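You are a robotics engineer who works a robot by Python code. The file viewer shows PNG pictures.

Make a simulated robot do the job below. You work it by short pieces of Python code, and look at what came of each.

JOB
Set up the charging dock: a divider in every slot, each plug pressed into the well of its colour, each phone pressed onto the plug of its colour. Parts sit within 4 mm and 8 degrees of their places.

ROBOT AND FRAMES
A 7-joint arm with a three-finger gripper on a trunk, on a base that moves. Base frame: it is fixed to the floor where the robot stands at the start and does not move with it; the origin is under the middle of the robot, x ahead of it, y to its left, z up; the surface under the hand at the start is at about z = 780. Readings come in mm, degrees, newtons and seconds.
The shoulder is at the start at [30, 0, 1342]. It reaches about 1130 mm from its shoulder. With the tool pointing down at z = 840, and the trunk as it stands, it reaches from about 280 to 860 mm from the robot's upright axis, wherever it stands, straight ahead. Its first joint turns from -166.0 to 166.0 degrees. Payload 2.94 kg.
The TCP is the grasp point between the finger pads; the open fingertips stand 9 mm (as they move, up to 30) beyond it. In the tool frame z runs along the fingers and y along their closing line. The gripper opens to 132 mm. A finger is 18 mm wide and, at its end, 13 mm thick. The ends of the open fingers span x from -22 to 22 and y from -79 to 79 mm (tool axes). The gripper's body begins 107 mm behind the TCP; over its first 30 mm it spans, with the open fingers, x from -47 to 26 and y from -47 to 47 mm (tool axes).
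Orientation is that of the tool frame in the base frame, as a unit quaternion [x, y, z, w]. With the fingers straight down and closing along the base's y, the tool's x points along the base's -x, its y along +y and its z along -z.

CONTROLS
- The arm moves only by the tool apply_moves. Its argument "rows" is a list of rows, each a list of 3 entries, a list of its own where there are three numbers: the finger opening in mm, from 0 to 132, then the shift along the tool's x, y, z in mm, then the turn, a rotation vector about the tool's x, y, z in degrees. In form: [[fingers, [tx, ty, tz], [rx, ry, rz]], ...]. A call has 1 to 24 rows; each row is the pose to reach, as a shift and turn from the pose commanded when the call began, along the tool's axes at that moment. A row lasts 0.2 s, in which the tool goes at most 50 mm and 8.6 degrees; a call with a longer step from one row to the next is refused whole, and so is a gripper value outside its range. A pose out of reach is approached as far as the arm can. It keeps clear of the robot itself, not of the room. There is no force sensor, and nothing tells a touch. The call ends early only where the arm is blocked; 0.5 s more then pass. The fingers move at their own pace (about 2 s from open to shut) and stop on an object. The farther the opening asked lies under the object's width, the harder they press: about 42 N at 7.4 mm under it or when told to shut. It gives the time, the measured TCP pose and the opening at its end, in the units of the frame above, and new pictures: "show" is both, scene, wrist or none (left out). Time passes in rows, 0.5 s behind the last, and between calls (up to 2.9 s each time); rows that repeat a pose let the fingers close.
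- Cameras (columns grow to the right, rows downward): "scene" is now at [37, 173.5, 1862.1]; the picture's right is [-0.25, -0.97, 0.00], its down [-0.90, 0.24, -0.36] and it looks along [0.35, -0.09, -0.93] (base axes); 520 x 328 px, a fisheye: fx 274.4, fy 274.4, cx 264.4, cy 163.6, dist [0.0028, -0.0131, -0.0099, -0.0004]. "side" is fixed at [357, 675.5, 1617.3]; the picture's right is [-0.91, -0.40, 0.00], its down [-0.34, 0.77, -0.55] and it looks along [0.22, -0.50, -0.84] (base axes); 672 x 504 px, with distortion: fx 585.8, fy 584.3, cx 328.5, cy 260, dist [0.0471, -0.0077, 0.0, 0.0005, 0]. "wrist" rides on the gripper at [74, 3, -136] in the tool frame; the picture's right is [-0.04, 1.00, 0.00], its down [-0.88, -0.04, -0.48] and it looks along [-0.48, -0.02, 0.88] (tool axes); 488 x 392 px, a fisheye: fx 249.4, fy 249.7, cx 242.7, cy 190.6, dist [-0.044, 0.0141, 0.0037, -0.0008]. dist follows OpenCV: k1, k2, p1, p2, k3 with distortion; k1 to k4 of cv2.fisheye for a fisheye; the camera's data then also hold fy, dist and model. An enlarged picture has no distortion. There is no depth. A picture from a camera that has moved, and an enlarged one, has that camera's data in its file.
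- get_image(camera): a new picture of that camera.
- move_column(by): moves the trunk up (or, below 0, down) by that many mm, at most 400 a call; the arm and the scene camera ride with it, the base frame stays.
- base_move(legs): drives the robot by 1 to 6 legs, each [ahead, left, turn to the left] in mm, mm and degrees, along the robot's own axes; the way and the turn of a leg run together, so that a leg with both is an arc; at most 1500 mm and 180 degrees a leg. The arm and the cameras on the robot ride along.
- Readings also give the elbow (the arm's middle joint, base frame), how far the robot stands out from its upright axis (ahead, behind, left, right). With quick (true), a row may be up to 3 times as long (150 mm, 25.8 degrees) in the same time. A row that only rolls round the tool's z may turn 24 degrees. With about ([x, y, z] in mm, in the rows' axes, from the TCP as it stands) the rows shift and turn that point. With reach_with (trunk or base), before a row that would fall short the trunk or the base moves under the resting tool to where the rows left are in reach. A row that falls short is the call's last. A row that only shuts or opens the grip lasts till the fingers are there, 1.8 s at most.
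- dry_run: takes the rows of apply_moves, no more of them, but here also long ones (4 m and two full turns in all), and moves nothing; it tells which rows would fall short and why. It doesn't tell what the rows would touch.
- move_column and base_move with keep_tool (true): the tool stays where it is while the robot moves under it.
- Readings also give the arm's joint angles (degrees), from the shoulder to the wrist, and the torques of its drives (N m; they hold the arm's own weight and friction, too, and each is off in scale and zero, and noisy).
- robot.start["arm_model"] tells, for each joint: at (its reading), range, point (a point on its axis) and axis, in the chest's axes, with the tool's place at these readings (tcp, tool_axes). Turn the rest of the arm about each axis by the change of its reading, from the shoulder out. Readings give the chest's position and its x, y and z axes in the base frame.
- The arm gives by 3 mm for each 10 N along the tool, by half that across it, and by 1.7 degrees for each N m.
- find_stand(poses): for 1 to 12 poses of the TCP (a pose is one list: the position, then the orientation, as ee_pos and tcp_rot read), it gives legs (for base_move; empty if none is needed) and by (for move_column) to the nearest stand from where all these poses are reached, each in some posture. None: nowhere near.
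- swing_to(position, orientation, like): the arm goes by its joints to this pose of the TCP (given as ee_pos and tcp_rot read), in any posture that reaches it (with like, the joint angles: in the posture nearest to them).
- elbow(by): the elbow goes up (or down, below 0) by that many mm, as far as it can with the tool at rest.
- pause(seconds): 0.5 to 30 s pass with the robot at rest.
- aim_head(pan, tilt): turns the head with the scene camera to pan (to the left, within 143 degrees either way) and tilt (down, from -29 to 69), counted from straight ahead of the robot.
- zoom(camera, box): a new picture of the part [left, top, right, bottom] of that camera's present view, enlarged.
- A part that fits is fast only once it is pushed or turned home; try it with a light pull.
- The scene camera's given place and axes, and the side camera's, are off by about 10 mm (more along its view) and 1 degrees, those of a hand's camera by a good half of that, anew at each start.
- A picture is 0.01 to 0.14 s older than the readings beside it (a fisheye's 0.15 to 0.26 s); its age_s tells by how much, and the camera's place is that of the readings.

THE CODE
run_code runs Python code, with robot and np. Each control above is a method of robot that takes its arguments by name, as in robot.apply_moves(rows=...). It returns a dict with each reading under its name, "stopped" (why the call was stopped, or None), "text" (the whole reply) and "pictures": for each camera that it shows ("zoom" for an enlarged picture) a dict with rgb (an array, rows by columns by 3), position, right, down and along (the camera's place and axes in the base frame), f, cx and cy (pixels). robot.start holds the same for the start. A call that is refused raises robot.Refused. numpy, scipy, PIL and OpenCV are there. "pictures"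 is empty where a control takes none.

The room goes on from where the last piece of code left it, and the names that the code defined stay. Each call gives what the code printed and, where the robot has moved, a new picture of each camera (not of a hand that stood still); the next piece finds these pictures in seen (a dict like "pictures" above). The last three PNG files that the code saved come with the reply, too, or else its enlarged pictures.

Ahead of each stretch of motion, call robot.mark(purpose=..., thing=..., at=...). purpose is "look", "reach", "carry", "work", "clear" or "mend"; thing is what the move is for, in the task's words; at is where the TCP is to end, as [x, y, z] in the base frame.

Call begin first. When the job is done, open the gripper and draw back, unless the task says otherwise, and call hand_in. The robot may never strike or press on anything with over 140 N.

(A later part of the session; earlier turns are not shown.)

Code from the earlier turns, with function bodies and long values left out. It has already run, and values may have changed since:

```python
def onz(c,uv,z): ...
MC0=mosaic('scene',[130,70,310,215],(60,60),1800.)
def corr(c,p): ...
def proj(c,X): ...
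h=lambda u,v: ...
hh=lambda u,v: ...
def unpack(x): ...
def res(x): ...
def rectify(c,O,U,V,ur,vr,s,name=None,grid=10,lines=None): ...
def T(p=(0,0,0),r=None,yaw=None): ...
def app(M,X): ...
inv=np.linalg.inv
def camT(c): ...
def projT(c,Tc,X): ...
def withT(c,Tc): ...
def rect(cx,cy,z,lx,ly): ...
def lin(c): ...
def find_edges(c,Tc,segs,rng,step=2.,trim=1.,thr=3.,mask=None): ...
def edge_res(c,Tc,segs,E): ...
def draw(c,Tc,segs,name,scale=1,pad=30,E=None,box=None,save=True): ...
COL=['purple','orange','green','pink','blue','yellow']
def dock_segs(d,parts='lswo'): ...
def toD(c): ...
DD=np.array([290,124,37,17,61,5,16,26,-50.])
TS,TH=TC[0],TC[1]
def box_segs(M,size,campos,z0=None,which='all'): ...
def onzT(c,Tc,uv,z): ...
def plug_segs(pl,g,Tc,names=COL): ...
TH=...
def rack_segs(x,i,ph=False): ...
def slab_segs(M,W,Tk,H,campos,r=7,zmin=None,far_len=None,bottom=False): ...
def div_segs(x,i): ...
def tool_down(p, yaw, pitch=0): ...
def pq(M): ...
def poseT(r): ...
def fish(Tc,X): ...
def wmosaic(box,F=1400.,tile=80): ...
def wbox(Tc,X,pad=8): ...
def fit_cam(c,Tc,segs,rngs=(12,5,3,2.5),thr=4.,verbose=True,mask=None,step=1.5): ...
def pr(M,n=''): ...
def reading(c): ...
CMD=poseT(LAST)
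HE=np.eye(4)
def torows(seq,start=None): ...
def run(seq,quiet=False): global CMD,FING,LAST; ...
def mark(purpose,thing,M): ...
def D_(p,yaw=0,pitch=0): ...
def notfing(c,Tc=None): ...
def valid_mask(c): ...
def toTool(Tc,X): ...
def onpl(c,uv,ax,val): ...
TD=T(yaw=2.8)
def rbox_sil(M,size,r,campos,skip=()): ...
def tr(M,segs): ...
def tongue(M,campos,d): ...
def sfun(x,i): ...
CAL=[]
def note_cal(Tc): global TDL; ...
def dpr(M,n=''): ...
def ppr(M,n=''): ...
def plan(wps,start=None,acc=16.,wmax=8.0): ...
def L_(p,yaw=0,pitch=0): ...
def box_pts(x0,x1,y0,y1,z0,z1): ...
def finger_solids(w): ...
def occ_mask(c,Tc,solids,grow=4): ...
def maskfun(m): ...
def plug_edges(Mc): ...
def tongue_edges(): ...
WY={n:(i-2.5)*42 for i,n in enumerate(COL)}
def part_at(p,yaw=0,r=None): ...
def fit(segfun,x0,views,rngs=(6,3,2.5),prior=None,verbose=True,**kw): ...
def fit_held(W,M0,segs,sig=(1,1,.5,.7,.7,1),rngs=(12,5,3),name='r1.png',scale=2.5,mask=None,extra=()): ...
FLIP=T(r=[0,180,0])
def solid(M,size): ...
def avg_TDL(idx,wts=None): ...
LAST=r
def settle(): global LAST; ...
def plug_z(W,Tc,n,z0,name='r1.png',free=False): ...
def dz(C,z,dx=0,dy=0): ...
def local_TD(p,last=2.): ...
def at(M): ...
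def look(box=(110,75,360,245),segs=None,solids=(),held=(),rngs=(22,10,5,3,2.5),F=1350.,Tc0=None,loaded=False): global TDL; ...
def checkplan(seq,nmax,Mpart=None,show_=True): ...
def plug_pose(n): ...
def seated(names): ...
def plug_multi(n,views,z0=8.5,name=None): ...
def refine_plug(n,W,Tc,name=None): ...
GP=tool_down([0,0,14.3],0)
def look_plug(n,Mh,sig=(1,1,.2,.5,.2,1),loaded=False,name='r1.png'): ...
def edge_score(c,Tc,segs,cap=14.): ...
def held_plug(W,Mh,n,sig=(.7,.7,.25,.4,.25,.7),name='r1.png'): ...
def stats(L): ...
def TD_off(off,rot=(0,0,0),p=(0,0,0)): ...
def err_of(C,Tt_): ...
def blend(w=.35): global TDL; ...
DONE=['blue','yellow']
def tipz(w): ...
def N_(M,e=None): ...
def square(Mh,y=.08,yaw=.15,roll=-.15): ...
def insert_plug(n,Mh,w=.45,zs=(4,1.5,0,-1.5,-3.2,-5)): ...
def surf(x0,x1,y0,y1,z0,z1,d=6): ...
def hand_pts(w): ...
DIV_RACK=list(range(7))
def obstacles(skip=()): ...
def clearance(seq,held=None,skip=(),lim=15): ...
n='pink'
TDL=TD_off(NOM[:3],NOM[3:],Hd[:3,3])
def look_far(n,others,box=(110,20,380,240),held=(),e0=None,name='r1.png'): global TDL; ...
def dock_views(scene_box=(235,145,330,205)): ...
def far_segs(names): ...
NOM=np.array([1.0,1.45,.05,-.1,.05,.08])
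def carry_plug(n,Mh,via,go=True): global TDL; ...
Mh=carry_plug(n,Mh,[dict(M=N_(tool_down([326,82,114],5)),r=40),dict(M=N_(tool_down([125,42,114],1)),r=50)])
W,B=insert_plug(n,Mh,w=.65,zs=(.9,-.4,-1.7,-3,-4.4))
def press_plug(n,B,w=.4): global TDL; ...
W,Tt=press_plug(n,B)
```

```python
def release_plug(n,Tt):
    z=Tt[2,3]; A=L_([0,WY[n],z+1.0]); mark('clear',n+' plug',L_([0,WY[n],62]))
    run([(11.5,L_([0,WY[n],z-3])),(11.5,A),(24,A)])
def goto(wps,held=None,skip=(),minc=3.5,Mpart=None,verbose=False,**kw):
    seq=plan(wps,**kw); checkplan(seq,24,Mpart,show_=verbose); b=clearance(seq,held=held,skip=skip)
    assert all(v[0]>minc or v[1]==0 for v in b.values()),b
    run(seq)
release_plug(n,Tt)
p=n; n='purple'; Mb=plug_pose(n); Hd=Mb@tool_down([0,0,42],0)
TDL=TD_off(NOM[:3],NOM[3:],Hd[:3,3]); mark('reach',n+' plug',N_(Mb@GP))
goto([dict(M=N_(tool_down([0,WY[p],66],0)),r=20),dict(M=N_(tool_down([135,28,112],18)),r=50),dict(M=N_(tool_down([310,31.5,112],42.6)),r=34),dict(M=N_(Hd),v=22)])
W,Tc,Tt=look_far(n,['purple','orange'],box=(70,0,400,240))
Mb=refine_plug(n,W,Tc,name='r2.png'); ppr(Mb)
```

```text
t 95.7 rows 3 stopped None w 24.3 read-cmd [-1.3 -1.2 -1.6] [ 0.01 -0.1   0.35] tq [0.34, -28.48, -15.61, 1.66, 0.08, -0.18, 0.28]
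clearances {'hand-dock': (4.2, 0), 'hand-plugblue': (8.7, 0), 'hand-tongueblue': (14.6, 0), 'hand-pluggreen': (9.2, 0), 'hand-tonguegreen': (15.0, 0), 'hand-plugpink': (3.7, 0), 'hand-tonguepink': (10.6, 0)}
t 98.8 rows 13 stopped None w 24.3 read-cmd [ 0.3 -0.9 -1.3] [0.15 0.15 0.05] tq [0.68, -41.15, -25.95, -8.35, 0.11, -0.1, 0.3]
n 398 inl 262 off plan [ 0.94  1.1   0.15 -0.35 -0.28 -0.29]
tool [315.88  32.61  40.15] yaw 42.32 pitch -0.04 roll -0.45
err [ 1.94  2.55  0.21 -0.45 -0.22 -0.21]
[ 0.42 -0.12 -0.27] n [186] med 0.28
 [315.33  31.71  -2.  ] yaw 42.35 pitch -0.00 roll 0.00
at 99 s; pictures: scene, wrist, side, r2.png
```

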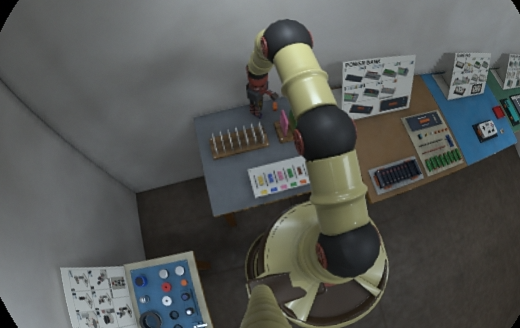

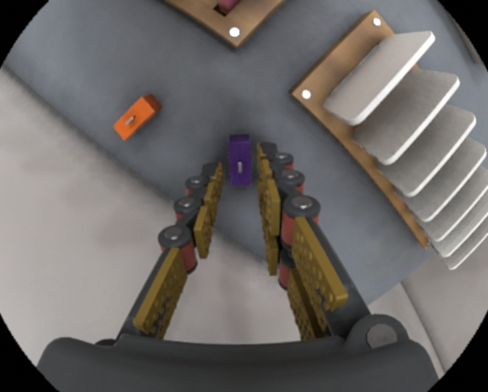

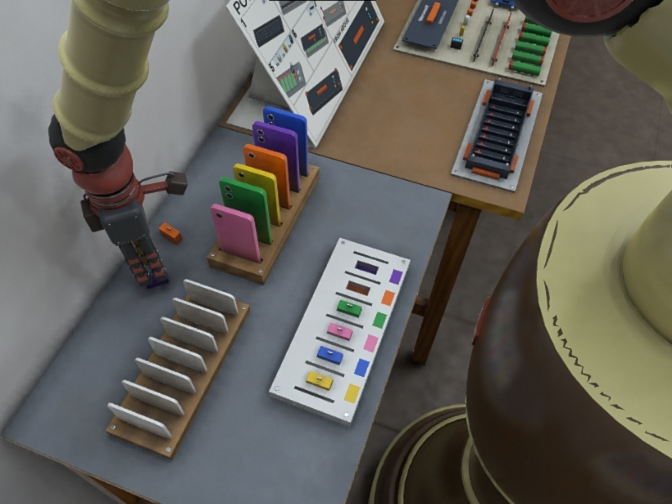

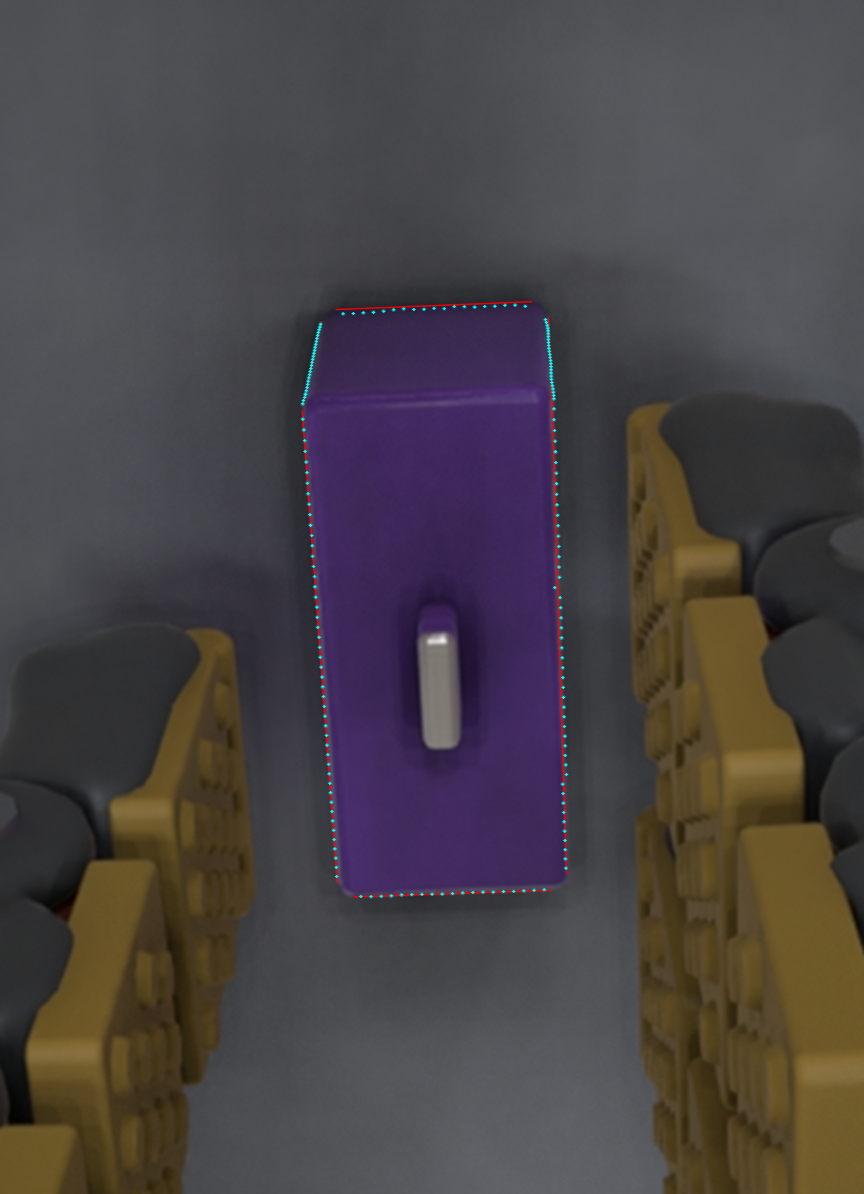

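```python
GP=tool_down([0,0,14.8],0)
def grasp_far(n,Mb,others,GP,box=(70,0,400,240)):
    blend(.4); G=TDL@Mb@GP
    run(checkplan(plan([dict(M=G,v=14)],acc=10),5,show_=False)+[(13,G)])
    assert 14.5<LAST['width']<17.5
    W,Tc,Tt=look_far(n,others,box=box,held=[solid(inv(GP),(38,18,23))],name=None)
    Mh=square(inv(Tt)@Mb@T([0,0,.3])); ppr(FLIP@Mh,'expected in hand')
    return held_plug(W,Mh,n,sig=(.7,.15,.3,.2,.15,.3),name='r2.png')
Mh=grasp_far(n,Mb,['orange'],GP)
assert abs((FLIP@Mh)[2,3]+14.3)<2
Mh=carry_plug(n,Mh,[dict(M=N_(tool_down([311,30,112],40)),r=40),dict(M=N_(tool_down([105,14,108],12)),r=55)])
```

```text
error now [ 1.94  2.55  0.21 -0.45 -0.22 -0.21] used [ 1.38  1.89  0.11 -0.24 -0.06 -0.04]
t 101.5 rows 5 stopped None w 16.0 read-cmd [ 0.5  0.1 -1.2] [-0.1  -0.01 -0.1 ] tq [0.77, -39.64, -25.67, -8.26, -0.06, -0.02, 0.34]
n 194 inl 157 off plan [ 0.61  0.12 -0.03  0.02 -0.23 -0.05]
tool [315.94  31.82  12.77] yaw 42.30 pitch 0.18 roll -0.14
err [ 2.01  1.89  0.1  -0.23 -0.29 -0.09]
expected in hand [ -0.58   0.08 -14.47] yaw 0.15 pitch -0.18 roll -0.15
x search -0.1
[ 0.07  0.01 -0.28 -0.06 -0.02 -0.06] n [279] med 0.43
plug in hand [ -0.61   0.09 -14.75] yaw 0.09 pitch -0.16 roll -0.21
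plug bottom in dock [315.59  31.39 -23.98] yaw 42.39 pitch 0.02 roll -0.36
 13.0 [313.9   31.37   4.6 ] yaw 42.38 pitch -0.14 roll -0.05
 13.0 [313.08  31.11  26.  ] yaw 41.85 pitch -0.15 roll -0.09
 13.0 [311.55  30.65  61.65] yaw 40.96 pitch -0.15 roll -0.15
 13.0 [287.93  28.5   93.85] yaw 37.37 pitch -0.16 roll -0.21
 13.0 [244.79  25.13  95.53] yaw 31.19 pitch -0.16 roll -0.21
 13.0 [201.46  21.76  94.74] yaw 25.30 pitch -0.16 roll -0.21
 13.0 [158.14  18.4   93.94] yaw 19.41 pitch -0.16 roll -0.21
 13.0 [116.15   8.38  91.22] yaw 13.23 pitch -0.16 roll -0.21
 13.0 [ 80.2  -14.67  84.71] yaw 9.25 pitch -0.11 roll -0.17
 13.0 [ 51.57 -46.02  75.79] yaw 5.98 pitch -0.07 roll -0.11
 13.0 [ 25.33 -76.02  67.24] yaw 2.94 pitch -0.03 roll -0.05
 13.0 [  7.85 -96.    60.11] yaw 0.80 pitch -0.01 roll -0.02
 13.0 [   1.4  -103.38   49.06] yaw -0.00 pitch -0.00 roll -0.00
 13.0 [   0.01 -104.99   36.1 ] yaw -0.00 pitch -0.00 roll -0.00
 13.0 [  -0. -105.   29.] yaw -0.00 pitch -0.00 roll -0.00
clearances {'held-dock': (7.2, 14), 'hand-dock': (14.4, 14)}
t 106.4 rows 15 stopped None w 16.0 read-cmd [ 2.1 -1.1 -0.5] [-0.03  0.31 -0.01] tq [0.65, -27.58, -17.38, -0.04, -0.16, 0.01, 0.38]
cam fit n 509 inl 507 med 0.15
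tool [   0.07 -105.18   44.22] yaw -0.05 pitch -0.12 roll 0.26
  off plan (dock axes) [-0.49 -0.04  0.46] rot(tool) [-0.04  0.28 -0.04]
[ 0.51  1.41  0.51 -0.06  0.33  0.12]
x search -0.1
[-0.    0.04 -0.11 -0.03 -0.01  0.12] n [279] med 0.82
plug in hand [ -0.71   0.13 -14.86] yaw 0.21 pitch -0.14 roll -0.24
plug bottom in dock [  -0.77 -104.98    7.36] yaw 0.16 pitch -0.26 roll 0.02
at 107 s; pictures: scene, wrist, side, r1.png
```

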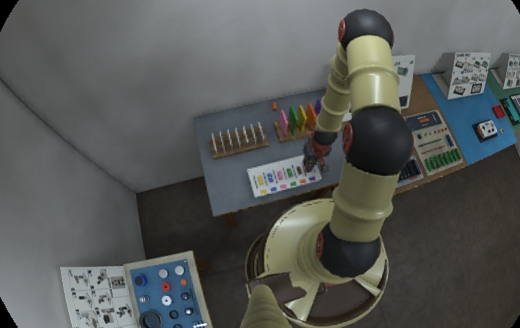

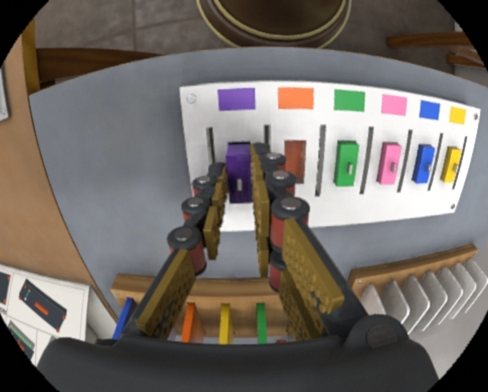

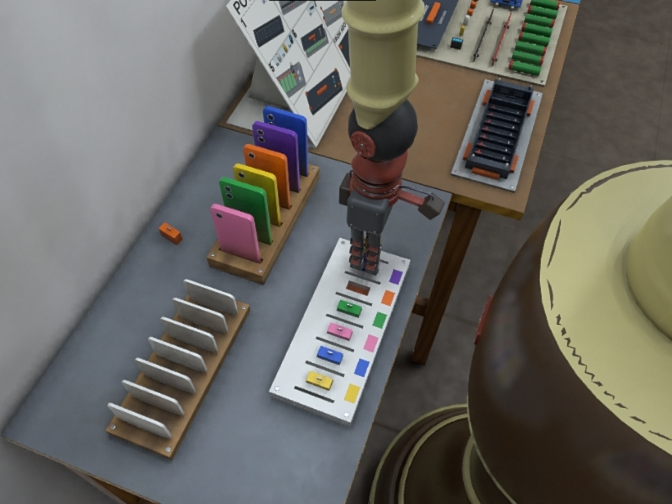

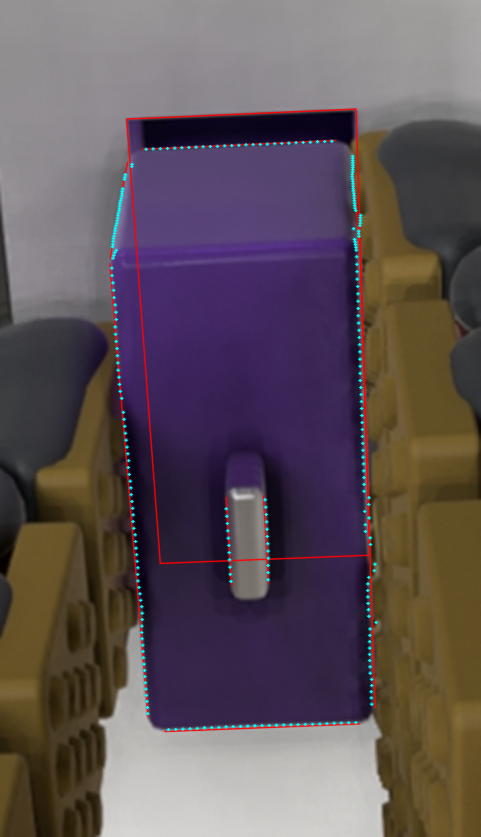

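```python
W,B=insert_plug(n,Mh,w=.45,zs=(4,1.5,0,-1.7,-3.6,-5.5))
assert B[2,3]<-3.5 and abs(B[0,3])<.8 and abs(B[1,3]-WY[n])<.8
W,Tt=press_plug(n,B); print(DONE)
```

```text
error now [ 0.51  1.41  0.51 -0.06  0.33  0.12] used [ 0.78  1.43  0.26 -0.08  0.18  0.1 ]
t 108.4 rows 6 stopped None w 16.0 read-cmd [ 0.4 -0.2 -3. ] [0.1  0.08 0.32] tq [0.3, -27.51, -17.27, -0.99, 0.07, -0.34, 0.29]
cam fit n 458 inl 453 med 0.12
tool [   0.52 -105.12   32.38] yaw -0.55 pitch 0.18 roll 0.18
  off plan (dock axes) [-0.15  0.07  1.02] rot(tool) [ 0.06 -0.04  0.34]
plug bottom in dock [  -0.12 -104.97   -4.48] yaw -0.34 pitch 0.04 roll -0.06
[ 0.59  1.48  1.29 -0.14  0.14 -0.24]
t 112.6 rows 10 stopped None w 16.0 read-cmd [-0.6 -1.4 -8.5] [-0.12  0.19  0.1 ] tq [0.14, -19.68, -12.69, -1.75, -0.03, -0.51, 0.31]
cam fit n 451 inl 444 med 0.12
tool [   0.42 -105.25   31.62] yaw 0.04 pitch -0.19 roll 0.22
  off plan (dock axes) [ 0.42 -0.25  7.12] rot(tool) [-0.22  0.19 -0.03]
purple plug top [   0.02 -105.16    7.52] yaw -0.16 pitch -0.00 roll 0.00
['blue', 'yellow', 'green', 'pink', 'purple']
at 113 s; pictures: scene, wrist, side, r1.png
```

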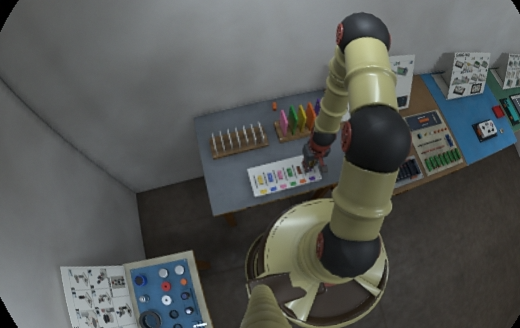

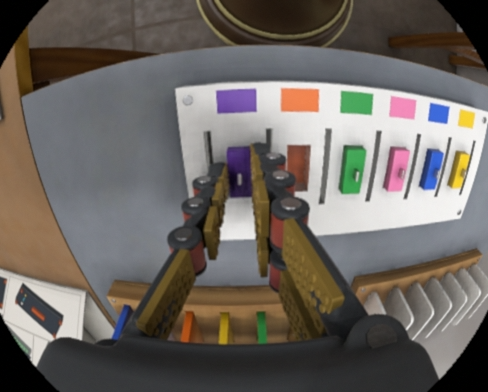

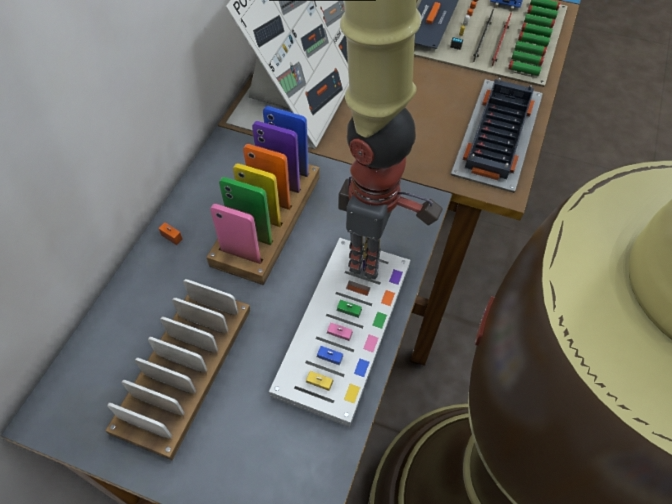

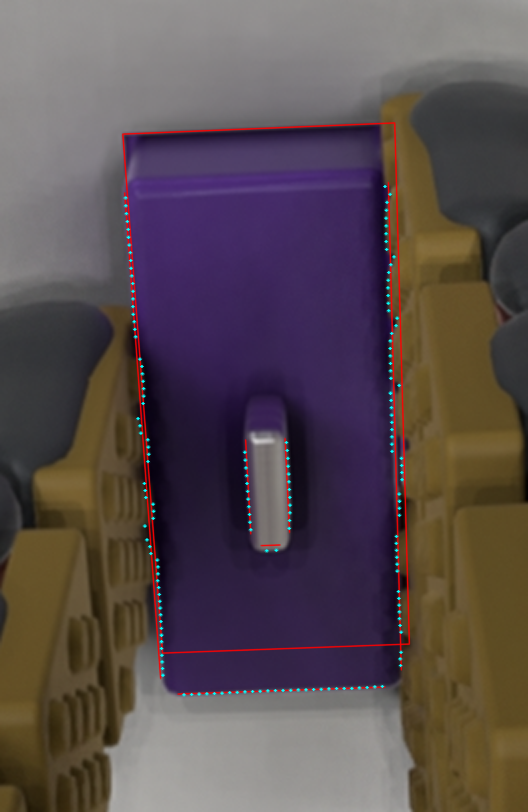

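```python
release_plug(n,Tt)
p=n; n='orange'; Mb=plug_pose(n); GPo=tool_down([-1.1,0,15.3],0,3); Hd=Mb@tool_down([-1.1,0,42],0,3)
TDL=TD_off(NOM[:3],NOM[3:],Hd[:3,3]); mark('reach',n+' plug',N_(Mb@GPo))
goto([dict(M=N_(tool_down([0,WY[p],66],0)),r=20),dict(M=N_(tool_down([100,14,108],-3,1)),r=55),dict(M=N_(tool_down([290,12,108],-10,3)),r=34),dict(M=N_(tool_down([334,-55,90],-14.2,3)),r=24),dict(M=N_(Hd),v=22)],minc=7,verbose=True)
W,Tc,Tt=look_far(n,['orange'],box=(110,0,430,240))
Mb=refine_plug(n,W,Tc,name='r2.png'); ppr(Mb)
```

```text
t 114.2 rows 3 stopped None w 24.3 read-cmd [-0.5 -0.7 -0.8] [ 0.   -0.03 -0.01] tq [0.91, -28.54, -16.74, 0.29, -0.1, -0.18, 0.32]
 24.0 [   0.2  -105.48   39.81] yaw 0.10 pitch 0.03 roll 0.01
 24.0 [   2.5  -102.59   61.07] yaw 0.01 pitch 0.00 roll 0.00
 24.0 [ 23.21 -77.83  76.04] yaw -0.69 pitch 0.23 roll -0.00
 24.0 [ 50.48 -45.28  87.42] yaw -1.51 pitch 0.50 roll -0.01
 24.0 [ 78.81 -13.61  98.51] yaw -2.34 pitch 0.78 roll -0.00
 24.0 [116.14   7.7  106.01] yaw -3.48 pitch 1.14 roll -0.01
 24.0 [159.46  13.24 108.03] yaw -5.19 pitch 1.63 roll -0.03
 24.0 [203.42  12.84 108.  ] yaw -6.81 pitch 2.09 roll -0.03
 24.0 [247.38  12.44 107.96] yaw -8.43 pitch 2.55 roll -0.02
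 24.0 [289.53   3.15 105.53] yaw -10.24 pitch 3.00 roll 0.00
 24.0 [316.15 -27.73  97.28] yaw -12.50 pitch 3.00 roll 0.00
 24.0 [330.77 -49.55  86.13] yaw -14.13 pitch 3.00 roll 0.00
 24.0 [335.44 -55.3   66.87] yaw -14.21 pitch 3.00 roll -0.00
 24.0 [336.63 -55.63  47.29] yaw -14.22 pitch 3.00 roll 0.00
 24.0 [337.07 -55.76  40.  ] yaw -14.22 pitch 3.00 roll 0.00
clearances {'hand-dock': (4.0, 0), 'hand-plugpurple': (3.9, 0), 'hand-tonguepurple': (10.0, 1), 'hand-wall': (10.4, 14)}
t 118.5 rows 15 stopped None w 24.3 read-cmd [-1.7  1.2 -0.9] [0.27 0.01 0.08] tq [0.89, -41.76, -27.13, -9.28, 0.08, -0.22, 0.29]
n 182 inl 151 off plan [ 3.04  1.86 -0.2  -0.01  0.04 -0.25]
tool [340.11 -53.9   39.8 ] yaw -14.47 pitch 2.96 roll -0.02
err [ 4.04  3.31 -0.14 -0.11  0.09 -0.17]
[0.03 0.02 0.22] n [186] med 0.2
 [338.17 -56.02  -2.  ] yaw -14.00 pitch -0.00 roll 0.00
at 119 s; pictures: scene, wrist, side, r2.png
```

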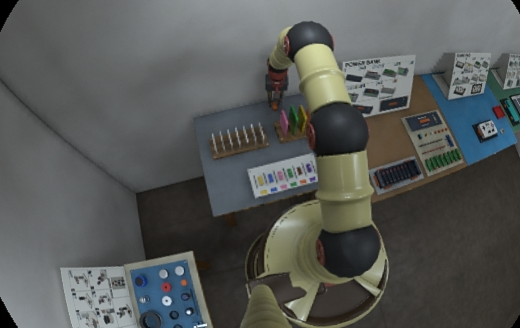

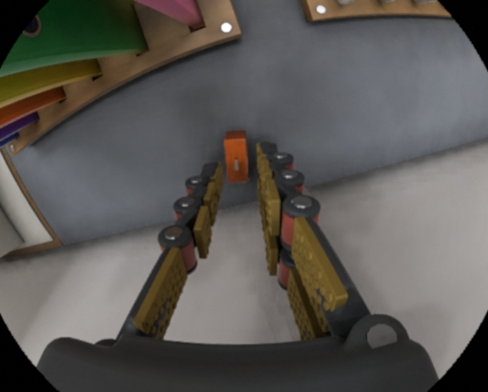

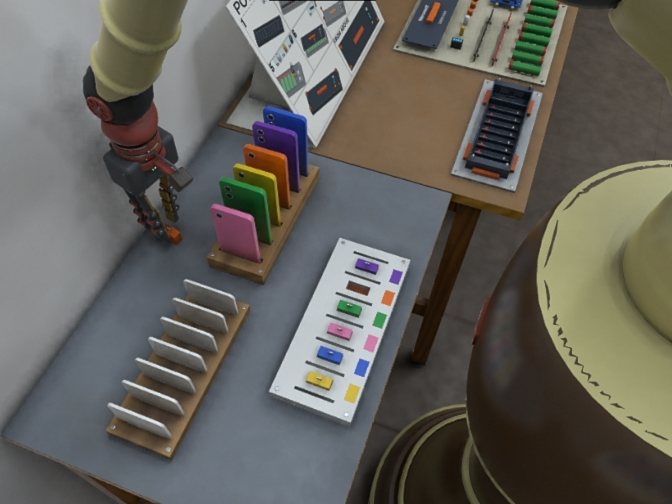

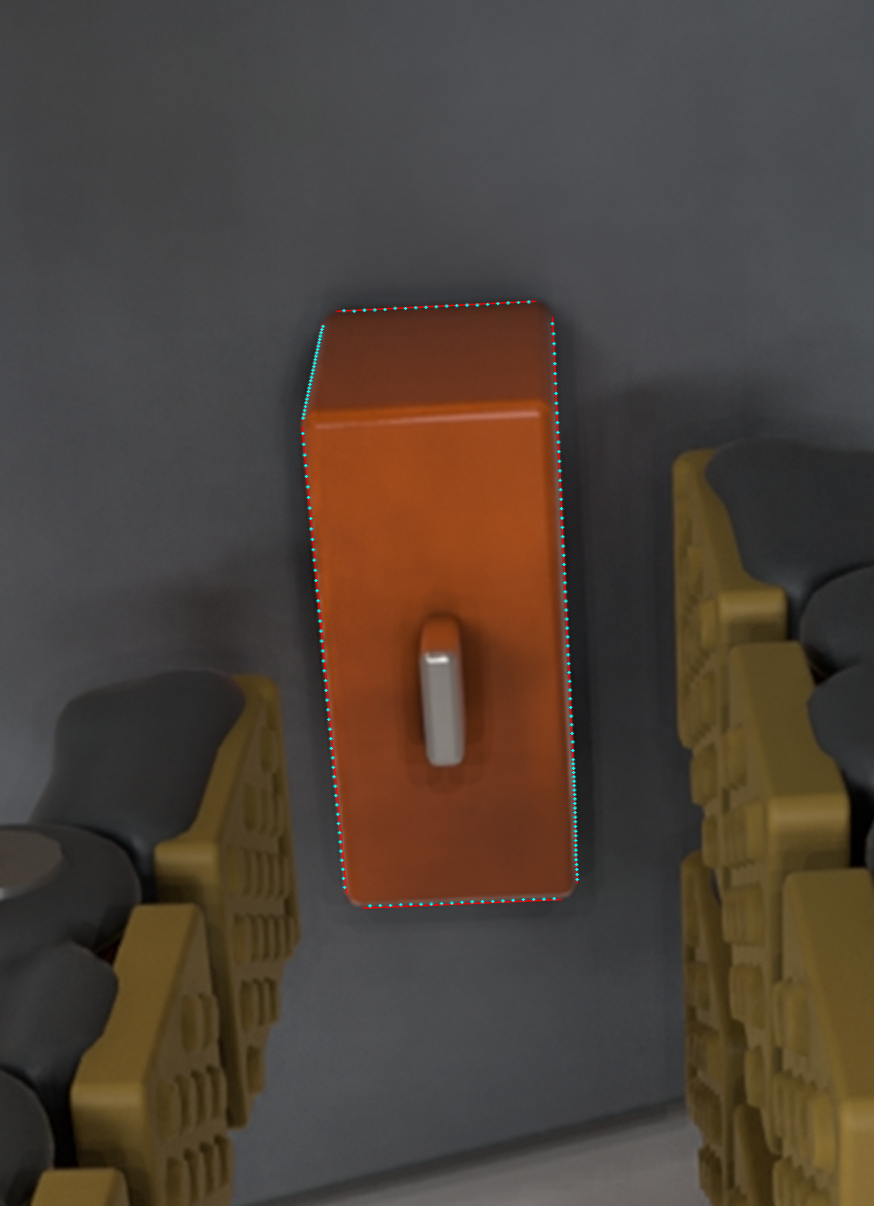

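```python
def grasp_far(n,Mb,others,GP,box=(70,0,400,240),w=.4):
    blend(w); G=TDL@Mb@GP
    run(checkplan(plan([dict(M=G,v=14)],acc=10),5,show_=False)+[(13,G)])
    assert 14.5<LAST['width']<17.5
    W,Tc,Tt=look_far(n,others,box=box,held=[solid(inv(GP),(38,18,23))],name=None)
    Mh=square(inv(Tt)@Mb@T([0,0,.3])); ppr(FLIP@Mh,'expected in hand')
    return held_plug(W,Mh,n,sig=(.7,.15,.5,.2,.2,.3),name='r2.png')
def far_segs(names):
    s=[]
    for j in DIV_RACK:
        y=150+(j-3)*34
        for sy in (-2,2): s.append(((166,y+sy,54),(234,y+sy,54)))
    return s+[((215,25,-6),(250,25,-6)),((215,-25,6),(250,-25,6)),((250,-275,6),(250,-25,6))]
Mh=grasp_far(n,Mb,[],GPo,box=(70,0,400,240),w=.55)
```

```text
error now [ 4.04  3.31 -0.14 -0.11  0.09 -0.17] used [ 2.67  2.47 -0.06 -0.11  0.07 -0.06]
t 121.7 rows 5 stopped None w 16.3 read-cmd [ 1.2 -1.4 -0.8] [-0.06  0.07 -0.12] tq [0.94, -42.33, -26.8, -8.8, 0.0, -0.27, 0.26]
n 147 inl 74 off plan [-0.78 -0.74  0.74 -0.   -0.02 -0.28]
tool [336.32 -56.49  14.04] yaw -14.28 pitch 3.02 roll 0.00
err [ 1.85  1.69  0.7  -0.11  0.06 -0.34]
expected in hand [  0.84   0.08 -15.81] yaw 0.15 pitch -3.02 roll -0.15
x search 0.4
[-0.29  0.1   0.27 -0.09  0.01  0.07] n [278] med 0.54
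plug in hand [  0.96   0.19 -15.54] yaw 0.22 pitch -3.03 roll -0.24
plug bottom in dock [338.06 -56.84 -23.43] yaw -14.06 pitch -0.01 roll -0.25
at 122 s; pictures: scene, wrist, side, 819_zoom.png, 820_zoom.png, 821_zoom.png
```

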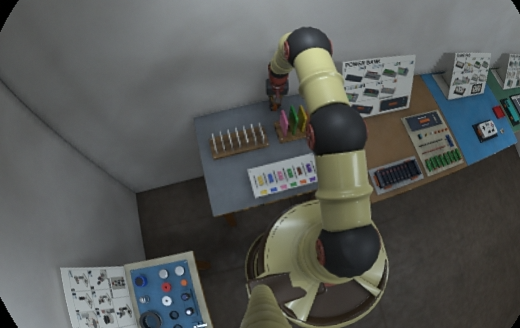

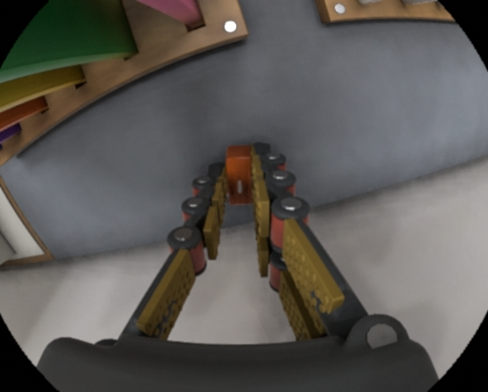

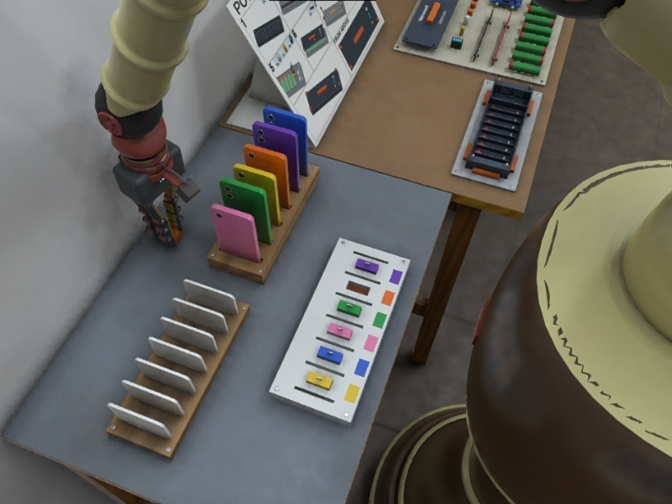

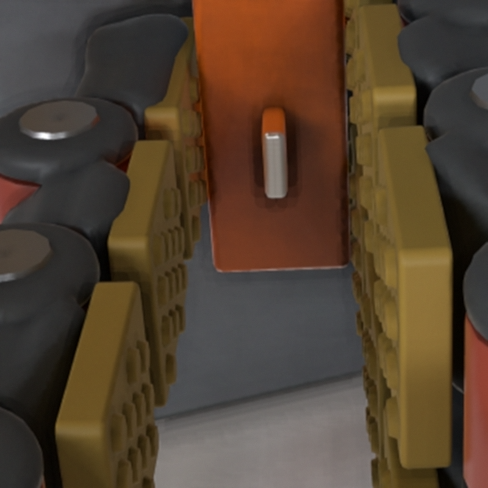

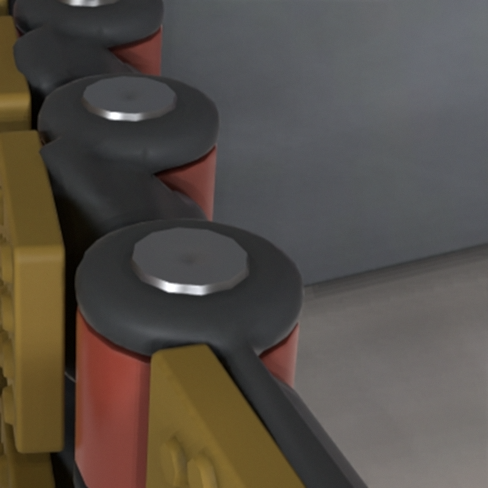

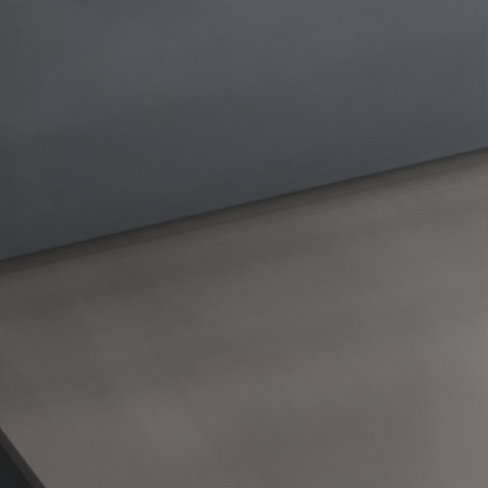

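```python
Mh=square(Mh,y=.1,yaw=.2,roll=-.2)
Mh=carry_plug(n,Mh,[dict(M=N_(tool_down([331,-52,82],-14,3)),r=26),dict(M=N_(tool_down([288,12,106],-10,3)),r=34),dict(M=N_(tool_down([108,14,104],-3,3)),r=55)])
```

```text
13.0 [336.72 -56.14   4.8 ] yaw -13.68 pitch -0.01 roll -0.20
 13.0 [335.33 -54.62  26.35] yaw -13.72 pitch -0.02 roll -0.20
 13.0 [330.1  -47.67  60.8 ] yaw -13.80 pitch -0.03 roll -0.21
 13.0 [308.55 -15.74  79.68] yaw -11.55 pitch -0.03 roll -0.21
 13.0 [275.55   9.8   88.98] yaw -9.31 pitch -0.03 roll -0.21
 13.0 [232.17  12.93  89.55] yaw -7.56 pitch -0.03 roll -0.21
 13.0 [188.49  13.41  89.1 ] yaw -5.86 pitch -0.03 roll -0.21
 13.0 [144.84  12.82  88.27] yaw -4.15 pitch -0.03 roll -0.21
 13.0 [102.63   3.01  84.15] yaw -2.57 pitch -0.03 roll -0.19
 13.0 [ 64.91 -17.28  76.33] yaw -1.66 pitch -0.02 roll -0.12
 13.0 [ 32.   -40.44  67.54] yaw -0.82 pitch -0.01 roll -0.06
 13.0 [  9.96 -55.96  60.3 ] yaw -0.23 pitch -0.00 roll -0.02
 13.0 [  1.78 -61.72  49.2 ] yaw 0.00 pitch -0.00 roll -0.00
 13.0 [  0.01 -62.99  36.17] yaw 0.00 pitch -0.00 roll -0.00
 13.0 [ -0. -63.  29.] yaw 0.00 pitch -0.00 roll -0.00
clearances {'hand-wall': (12.2, 0), 'held-dock': (7.1, 14), 'hand-dock': (14.1, 14), 'hand-pluggreen': (14.2, 14), 'hand-plugpurple': (14.5, 14)}
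t 126.2 rows 15 stopped None w 16.0 read-cmd [-0.6  1.6  0.3] [ 0.03  0.09 -0.01] tq [1.12, -24.33, -18.3, -0.93, 0.05, -0.23, 0.29]
cam fit n 697 inl 693 med 0.16
tool [ -1.44 -61.26  43.27] yaw -0.31 pitch 2.89 roll 0.31
  off plan (dock axes) [ 0.34  1.9  -1.2 ] rot(tool) [-0.1   0.14  0.1 ]
[ 1.34  3.34 -1.15  0.    0.19 -0.02]
x search -0.1
[-0.01  0.02 -0.08 -0.04 -0.01 -0.04] n [274] med 0.66
plug in hand [  0.85   0.12 -15.62] yaw 0.16 pitch -3.01 roll -0.25
plug bottom in dock [  0.15 -61.04   5.72] yaw -0.14 pitch -0.12 roll 0.06
at 127 s; pictures: scene, wrist, side, r1.png
```

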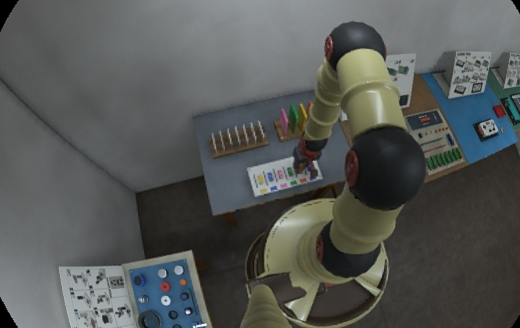

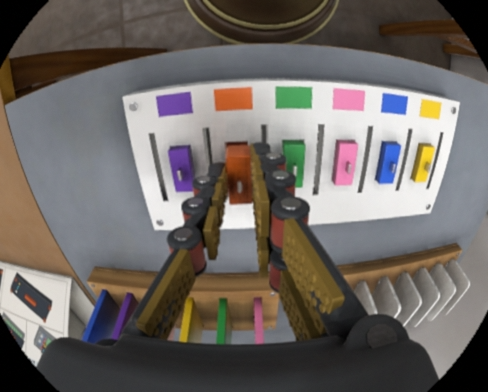

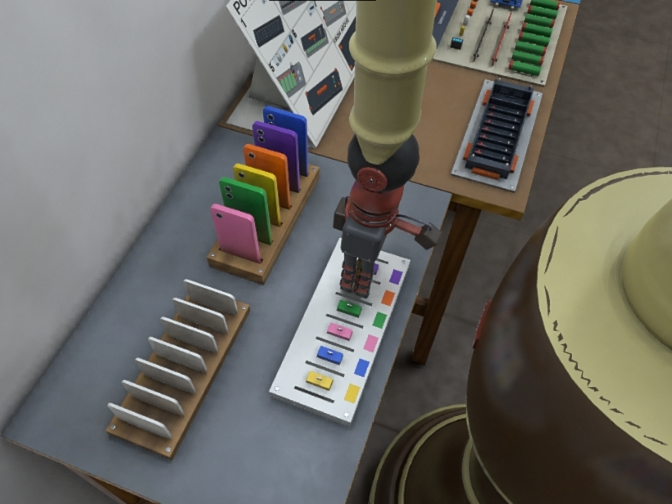

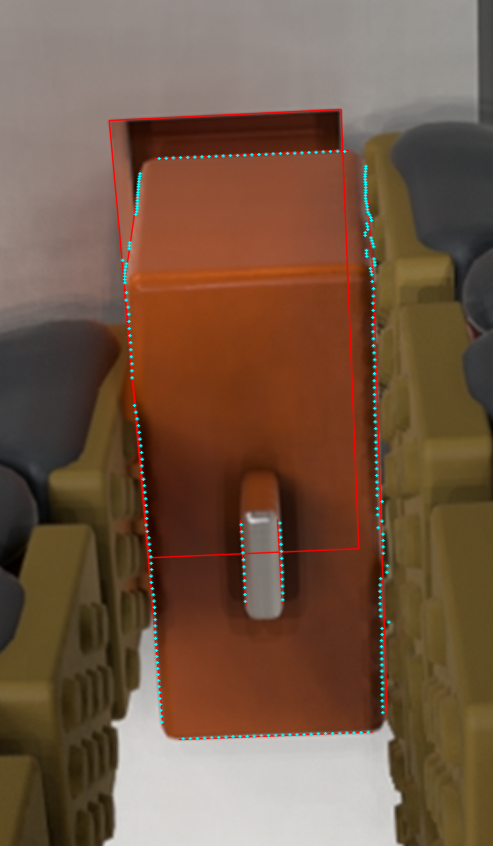

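```python
blend(.5)
run([(13,TDL@T([0,WY[n],22+z])@inv(Mh)) for z in (4.2,3,2.2)])
W,Tc,Tt=look(held=[solid(Mh,(38,18,23))],solids=seated(DONE)); B=Tt@Mh@T([0,0,-22]); ppr(B,'plug bottom in dock'); print(err_of(*CAL[-1]))
assert abs(B[0,3])<1 and abs(B[1,3]-WY[n])<1
W,B=insert_plug(n,Mh,w=.65,zs=(.7,-.6,-2,-3.5,-5))
```

```text
error now [ 1.34  3.34 -1.15  0.    0.19 -0.02] used [ 1.17  2.4  -0.55 -0.05  0.12  0.03]
t 127.5 rows 3 stopped None w 16.0 read-cmd [-1.3  0.2 -1. ] [0.03 0.14 0.2 ] tq [0.23, -24.8, -18.4, -1.39, 0.01, -0.12, 0.27]
cam fit n 688 inl 682 med 0.14
tool [ -0.38 -63.58  40.81] yaw -0.31 pitch 2.88 roll 0.28
  off plan (dock axes) [ 1.29 -0.4   1.06] rot(tool) [-0.02  0.14  0.14]
plug bottom in dock [  1.2  -63.39   3.26] yaw -0.14 pitch -0.14 roll 0.03
[ 2.46  2.    0.52 -0.02  0.25 -0.1 ]
Traceback (most recent call last):
  File "code76", line 5, in <module>
    assert abs(B[0,3])<1 and abs(B[1,3]-WY[n])<1
           ^^^^^^^^^^^^^^^^^^^^^^^^^^^^^^^^^^^^^
AssertionError
at 128 s; pictures: scene, wrist, side, 849_zoom.png, 850_zoom.png, 851_zoom.png
```

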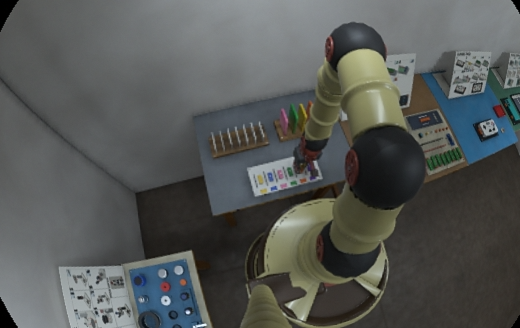

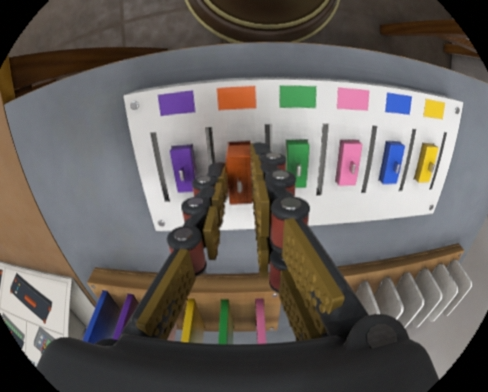

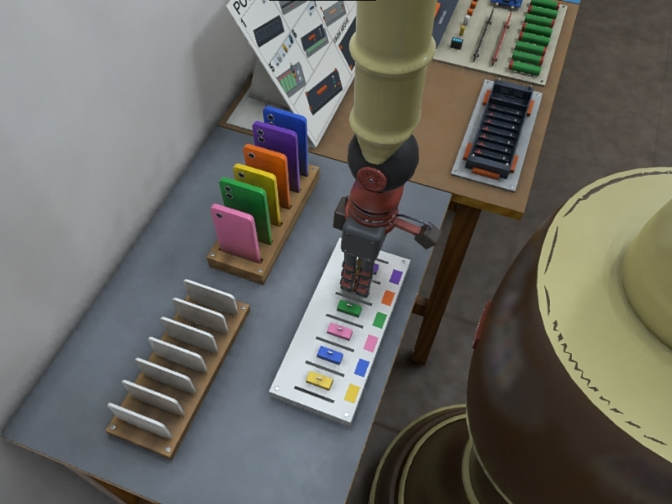

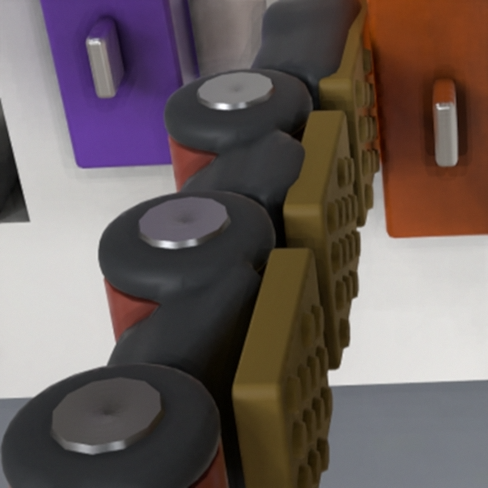

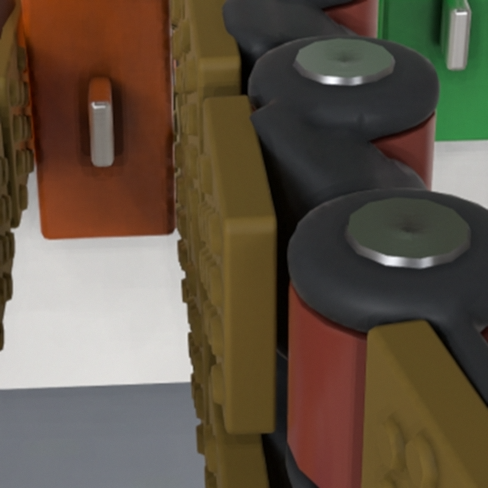

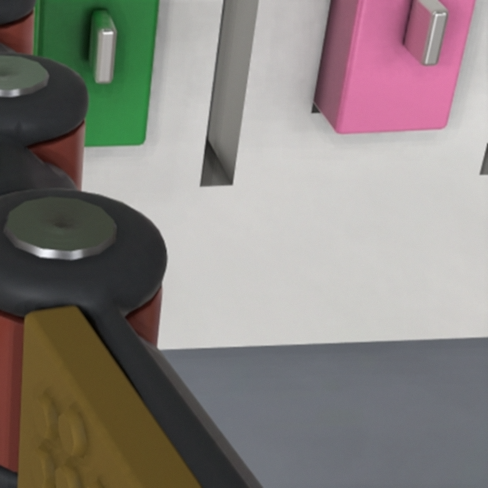

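```python
W,B=insert_plug(n,Mh,w=.55,zs=(1.6,.3,-.9,-2.2,-3.6,-5))
assert B[2,3]<-3. and abs(B[0,3])<.8 and abs(B[1,3]-WY[n])<.8
W,Tt=press_plug(n,B); print(DONE)
```

```text
error now [ 2.46  2.    0.52 -0.02  0.25 -0.1 ] used [ 1.8   1.75  0.31 -0.06  0.16 -0.02]
t 129.5 rows 6 stopped None w 16.0 read-cmd [-0.   0.5 -1.4] [-0.07  0.18  0.25] tq [0.61, -22.39, -16.56, 0.18, -0.01, 0.36, 0.36]
cam fit n 620 inl 603 med 0.13
tool [ -1.75 -63.22  32.51] yaw -0.29 pitch 3.09 roll 0.34
  off plan (dock axes) [-0.08 -0.03 -0.04] rot(tool) [-0.08 -0.07  0.12]
plug bottom in dock [ -0.03 -62.98  -5.03] yaw -0.11 pitch 0.07 roll 0.08
[ 1.7   1.71  0.28  0.03  0.09 -0.13]
t 133.9 rows 11 stopped None w 16.0 read-cmd [-0.1 -0.7 -9.4] [0.05 0.18 0.29] tq [0.32, -18.32, -14.33, -2.53, 0.05, -0.73, 0.25]
cam fit n 623 inl 613 med 0.14
tool [  0.46 -63.21  32.4 ] yaw -0.27 pitch -0.21 roll -0.03
  off plan (dock axes) [ 0.46 -0.21  7.9 ] rot(tool) [0.03 0.21 0.27]
orange plug top [  0.02 -63.3    7.54] yaw 0.18 pitch -0.00 roll 0.00
['blue', 'yellow', 'green', 'pink', 'purple', 'orange']
at 134 s; pictures: scene, wrist, side, r1.png
```

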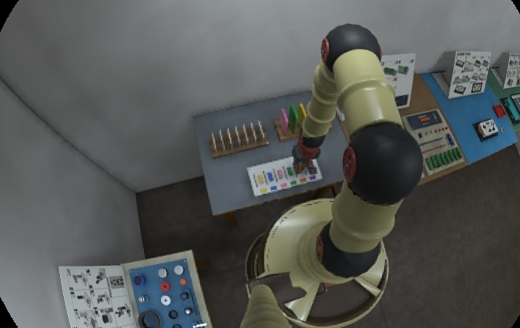

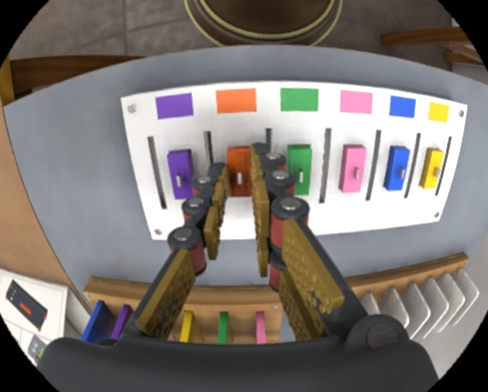

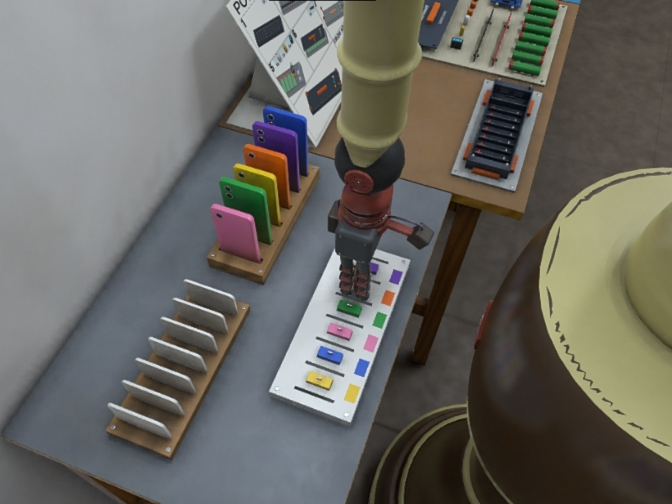

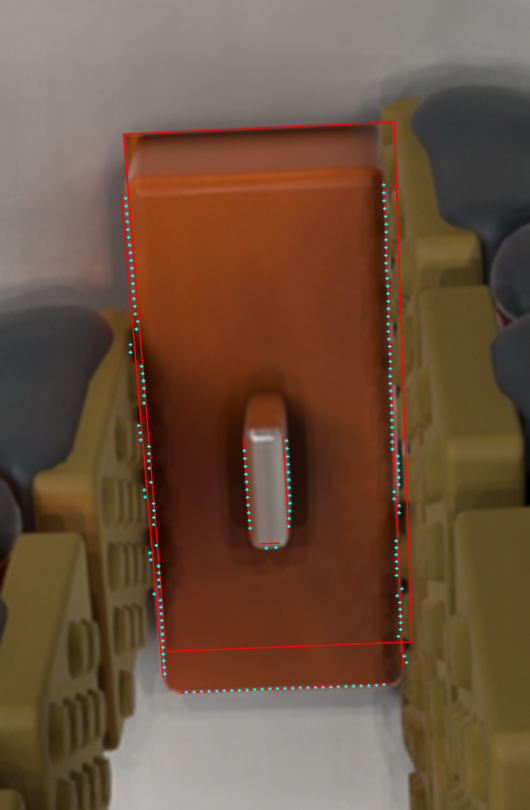

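```python
release_plug(n,Tt)
def div_rack(j): return T([200.1,150+(j-3)*34,54])
GD=tool_down([0,0,-4],0)      # TCP 4 mm under the divider's top: fingertips 31 mm down its faces
j=0; Hd=div_rack(j)@tool_down([0,0,38],0)
TDL=TD_off(NOM[:3],NOM[3:],Hd[:3,3]); mark('reach','divider',N_(div_rack(j)@GD))
goto([dict(M=N_(tool_down([0,WY[n],66],0)),r=20),dict(M=N_(tool_down([110,30,106],0)),r=50,f=14),dict(M=N_(tool_down([198,48,108],0)),r=14),dict(M=N_(Hd),v=18)],minc=5)
def rack_segs2(js):
    s=[]
    for j_ in js:
        M=div_rack(j_)
        for sy in (-2,2): s+=tr(M,[((-34,sy,0),(34,sy,0)),((-42,sy,-8),(-42,sy,-52))])
    return s+[((150,25,-6),(150,275,-6)),((150,25,-6),(250,25,-6)),((150,275,-6),(250,275,-6))]
settle(); W=wmosaic((110,0,380,250)); Tc=inv(TDL)@CMD@HE
draw(W,Tc,rack_segs2(DIV_RACK)+dock_segs(DD,'o')+[((150,-275,6),(150,-25,6)),((150,-25,6),(250,-25,6))],'r1.png',.65,box=[0,0,W['rgb'].shape[1],W['rgb'].shape[0]]);
ms,mc=dock_views(); Th=inv(TD)@camT(mc)@(inv(camT(MC0))@TD@TH); Th,E,s=fit_cam(mc,Th,dock_segs(DD,'lo'),rngs=(14,7,4,2.5))
for nn in COL: plug_multi(nn,[(ms,TS,1),(mc,Th,.6)])
MSplugs,MCplugs,THplugs=ms,mc,Th
```

```text
t 135.5 rows 3 stopped None w 24.6 read-cmd [ 1.8 -0.5 -1.8] [0.05 0.18 0.29] tq [0.13, -24.41, -18.73, -1.78, 0.08, -0.01, 0.37]
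clearances {'hand-dock': (5.3, 0), 'hand-pluggreen': (9.0, 0), 'hand-plugpurple': (8.9, 0), 'hand-plugorange': (3.9, 0), 'hand-tongueorange': (6.2, 1), 'hand-rdiv0': (9.8, 8), 'hand-rdiv1': (14.5, 8)}
t 139.6 rows 9 stopped None w 14.3 read-cmd [ 0.9 -1.9 -1.9] [-0.13  0.04  0.31] tq [0.89, -34.14, -23.69, -6.27, 0.05, -0.14, 0.26]
cam fit n 797 inl 778 med 0.06
purple plug top [  -0.06 -105.12    7.69] yaw 0.13 pitch -0.00 roll 0.00
orange plug top [ -0.08 -63.32   7.67] yaw 0.00 pitch -0.00 roll 0.00
green plug top [  0.11 -21.51   8.25] yaw 0.24 pitch -0.00 roll 0.00
pink plug top [ 0.13 20.91  7.58] yaw 0.03 pitch -0.00 roll 0.00
blue plug top [ 0.01 62.6   7.72] yaw -0.15 pitch -0.00 roll 0.00
yellow plug top [  0.12 104.94   7.47] yaw -0.06 pitch -0.00 roll 0.00
at 140 s; pictures: scene, wrist, side, r1.png
```

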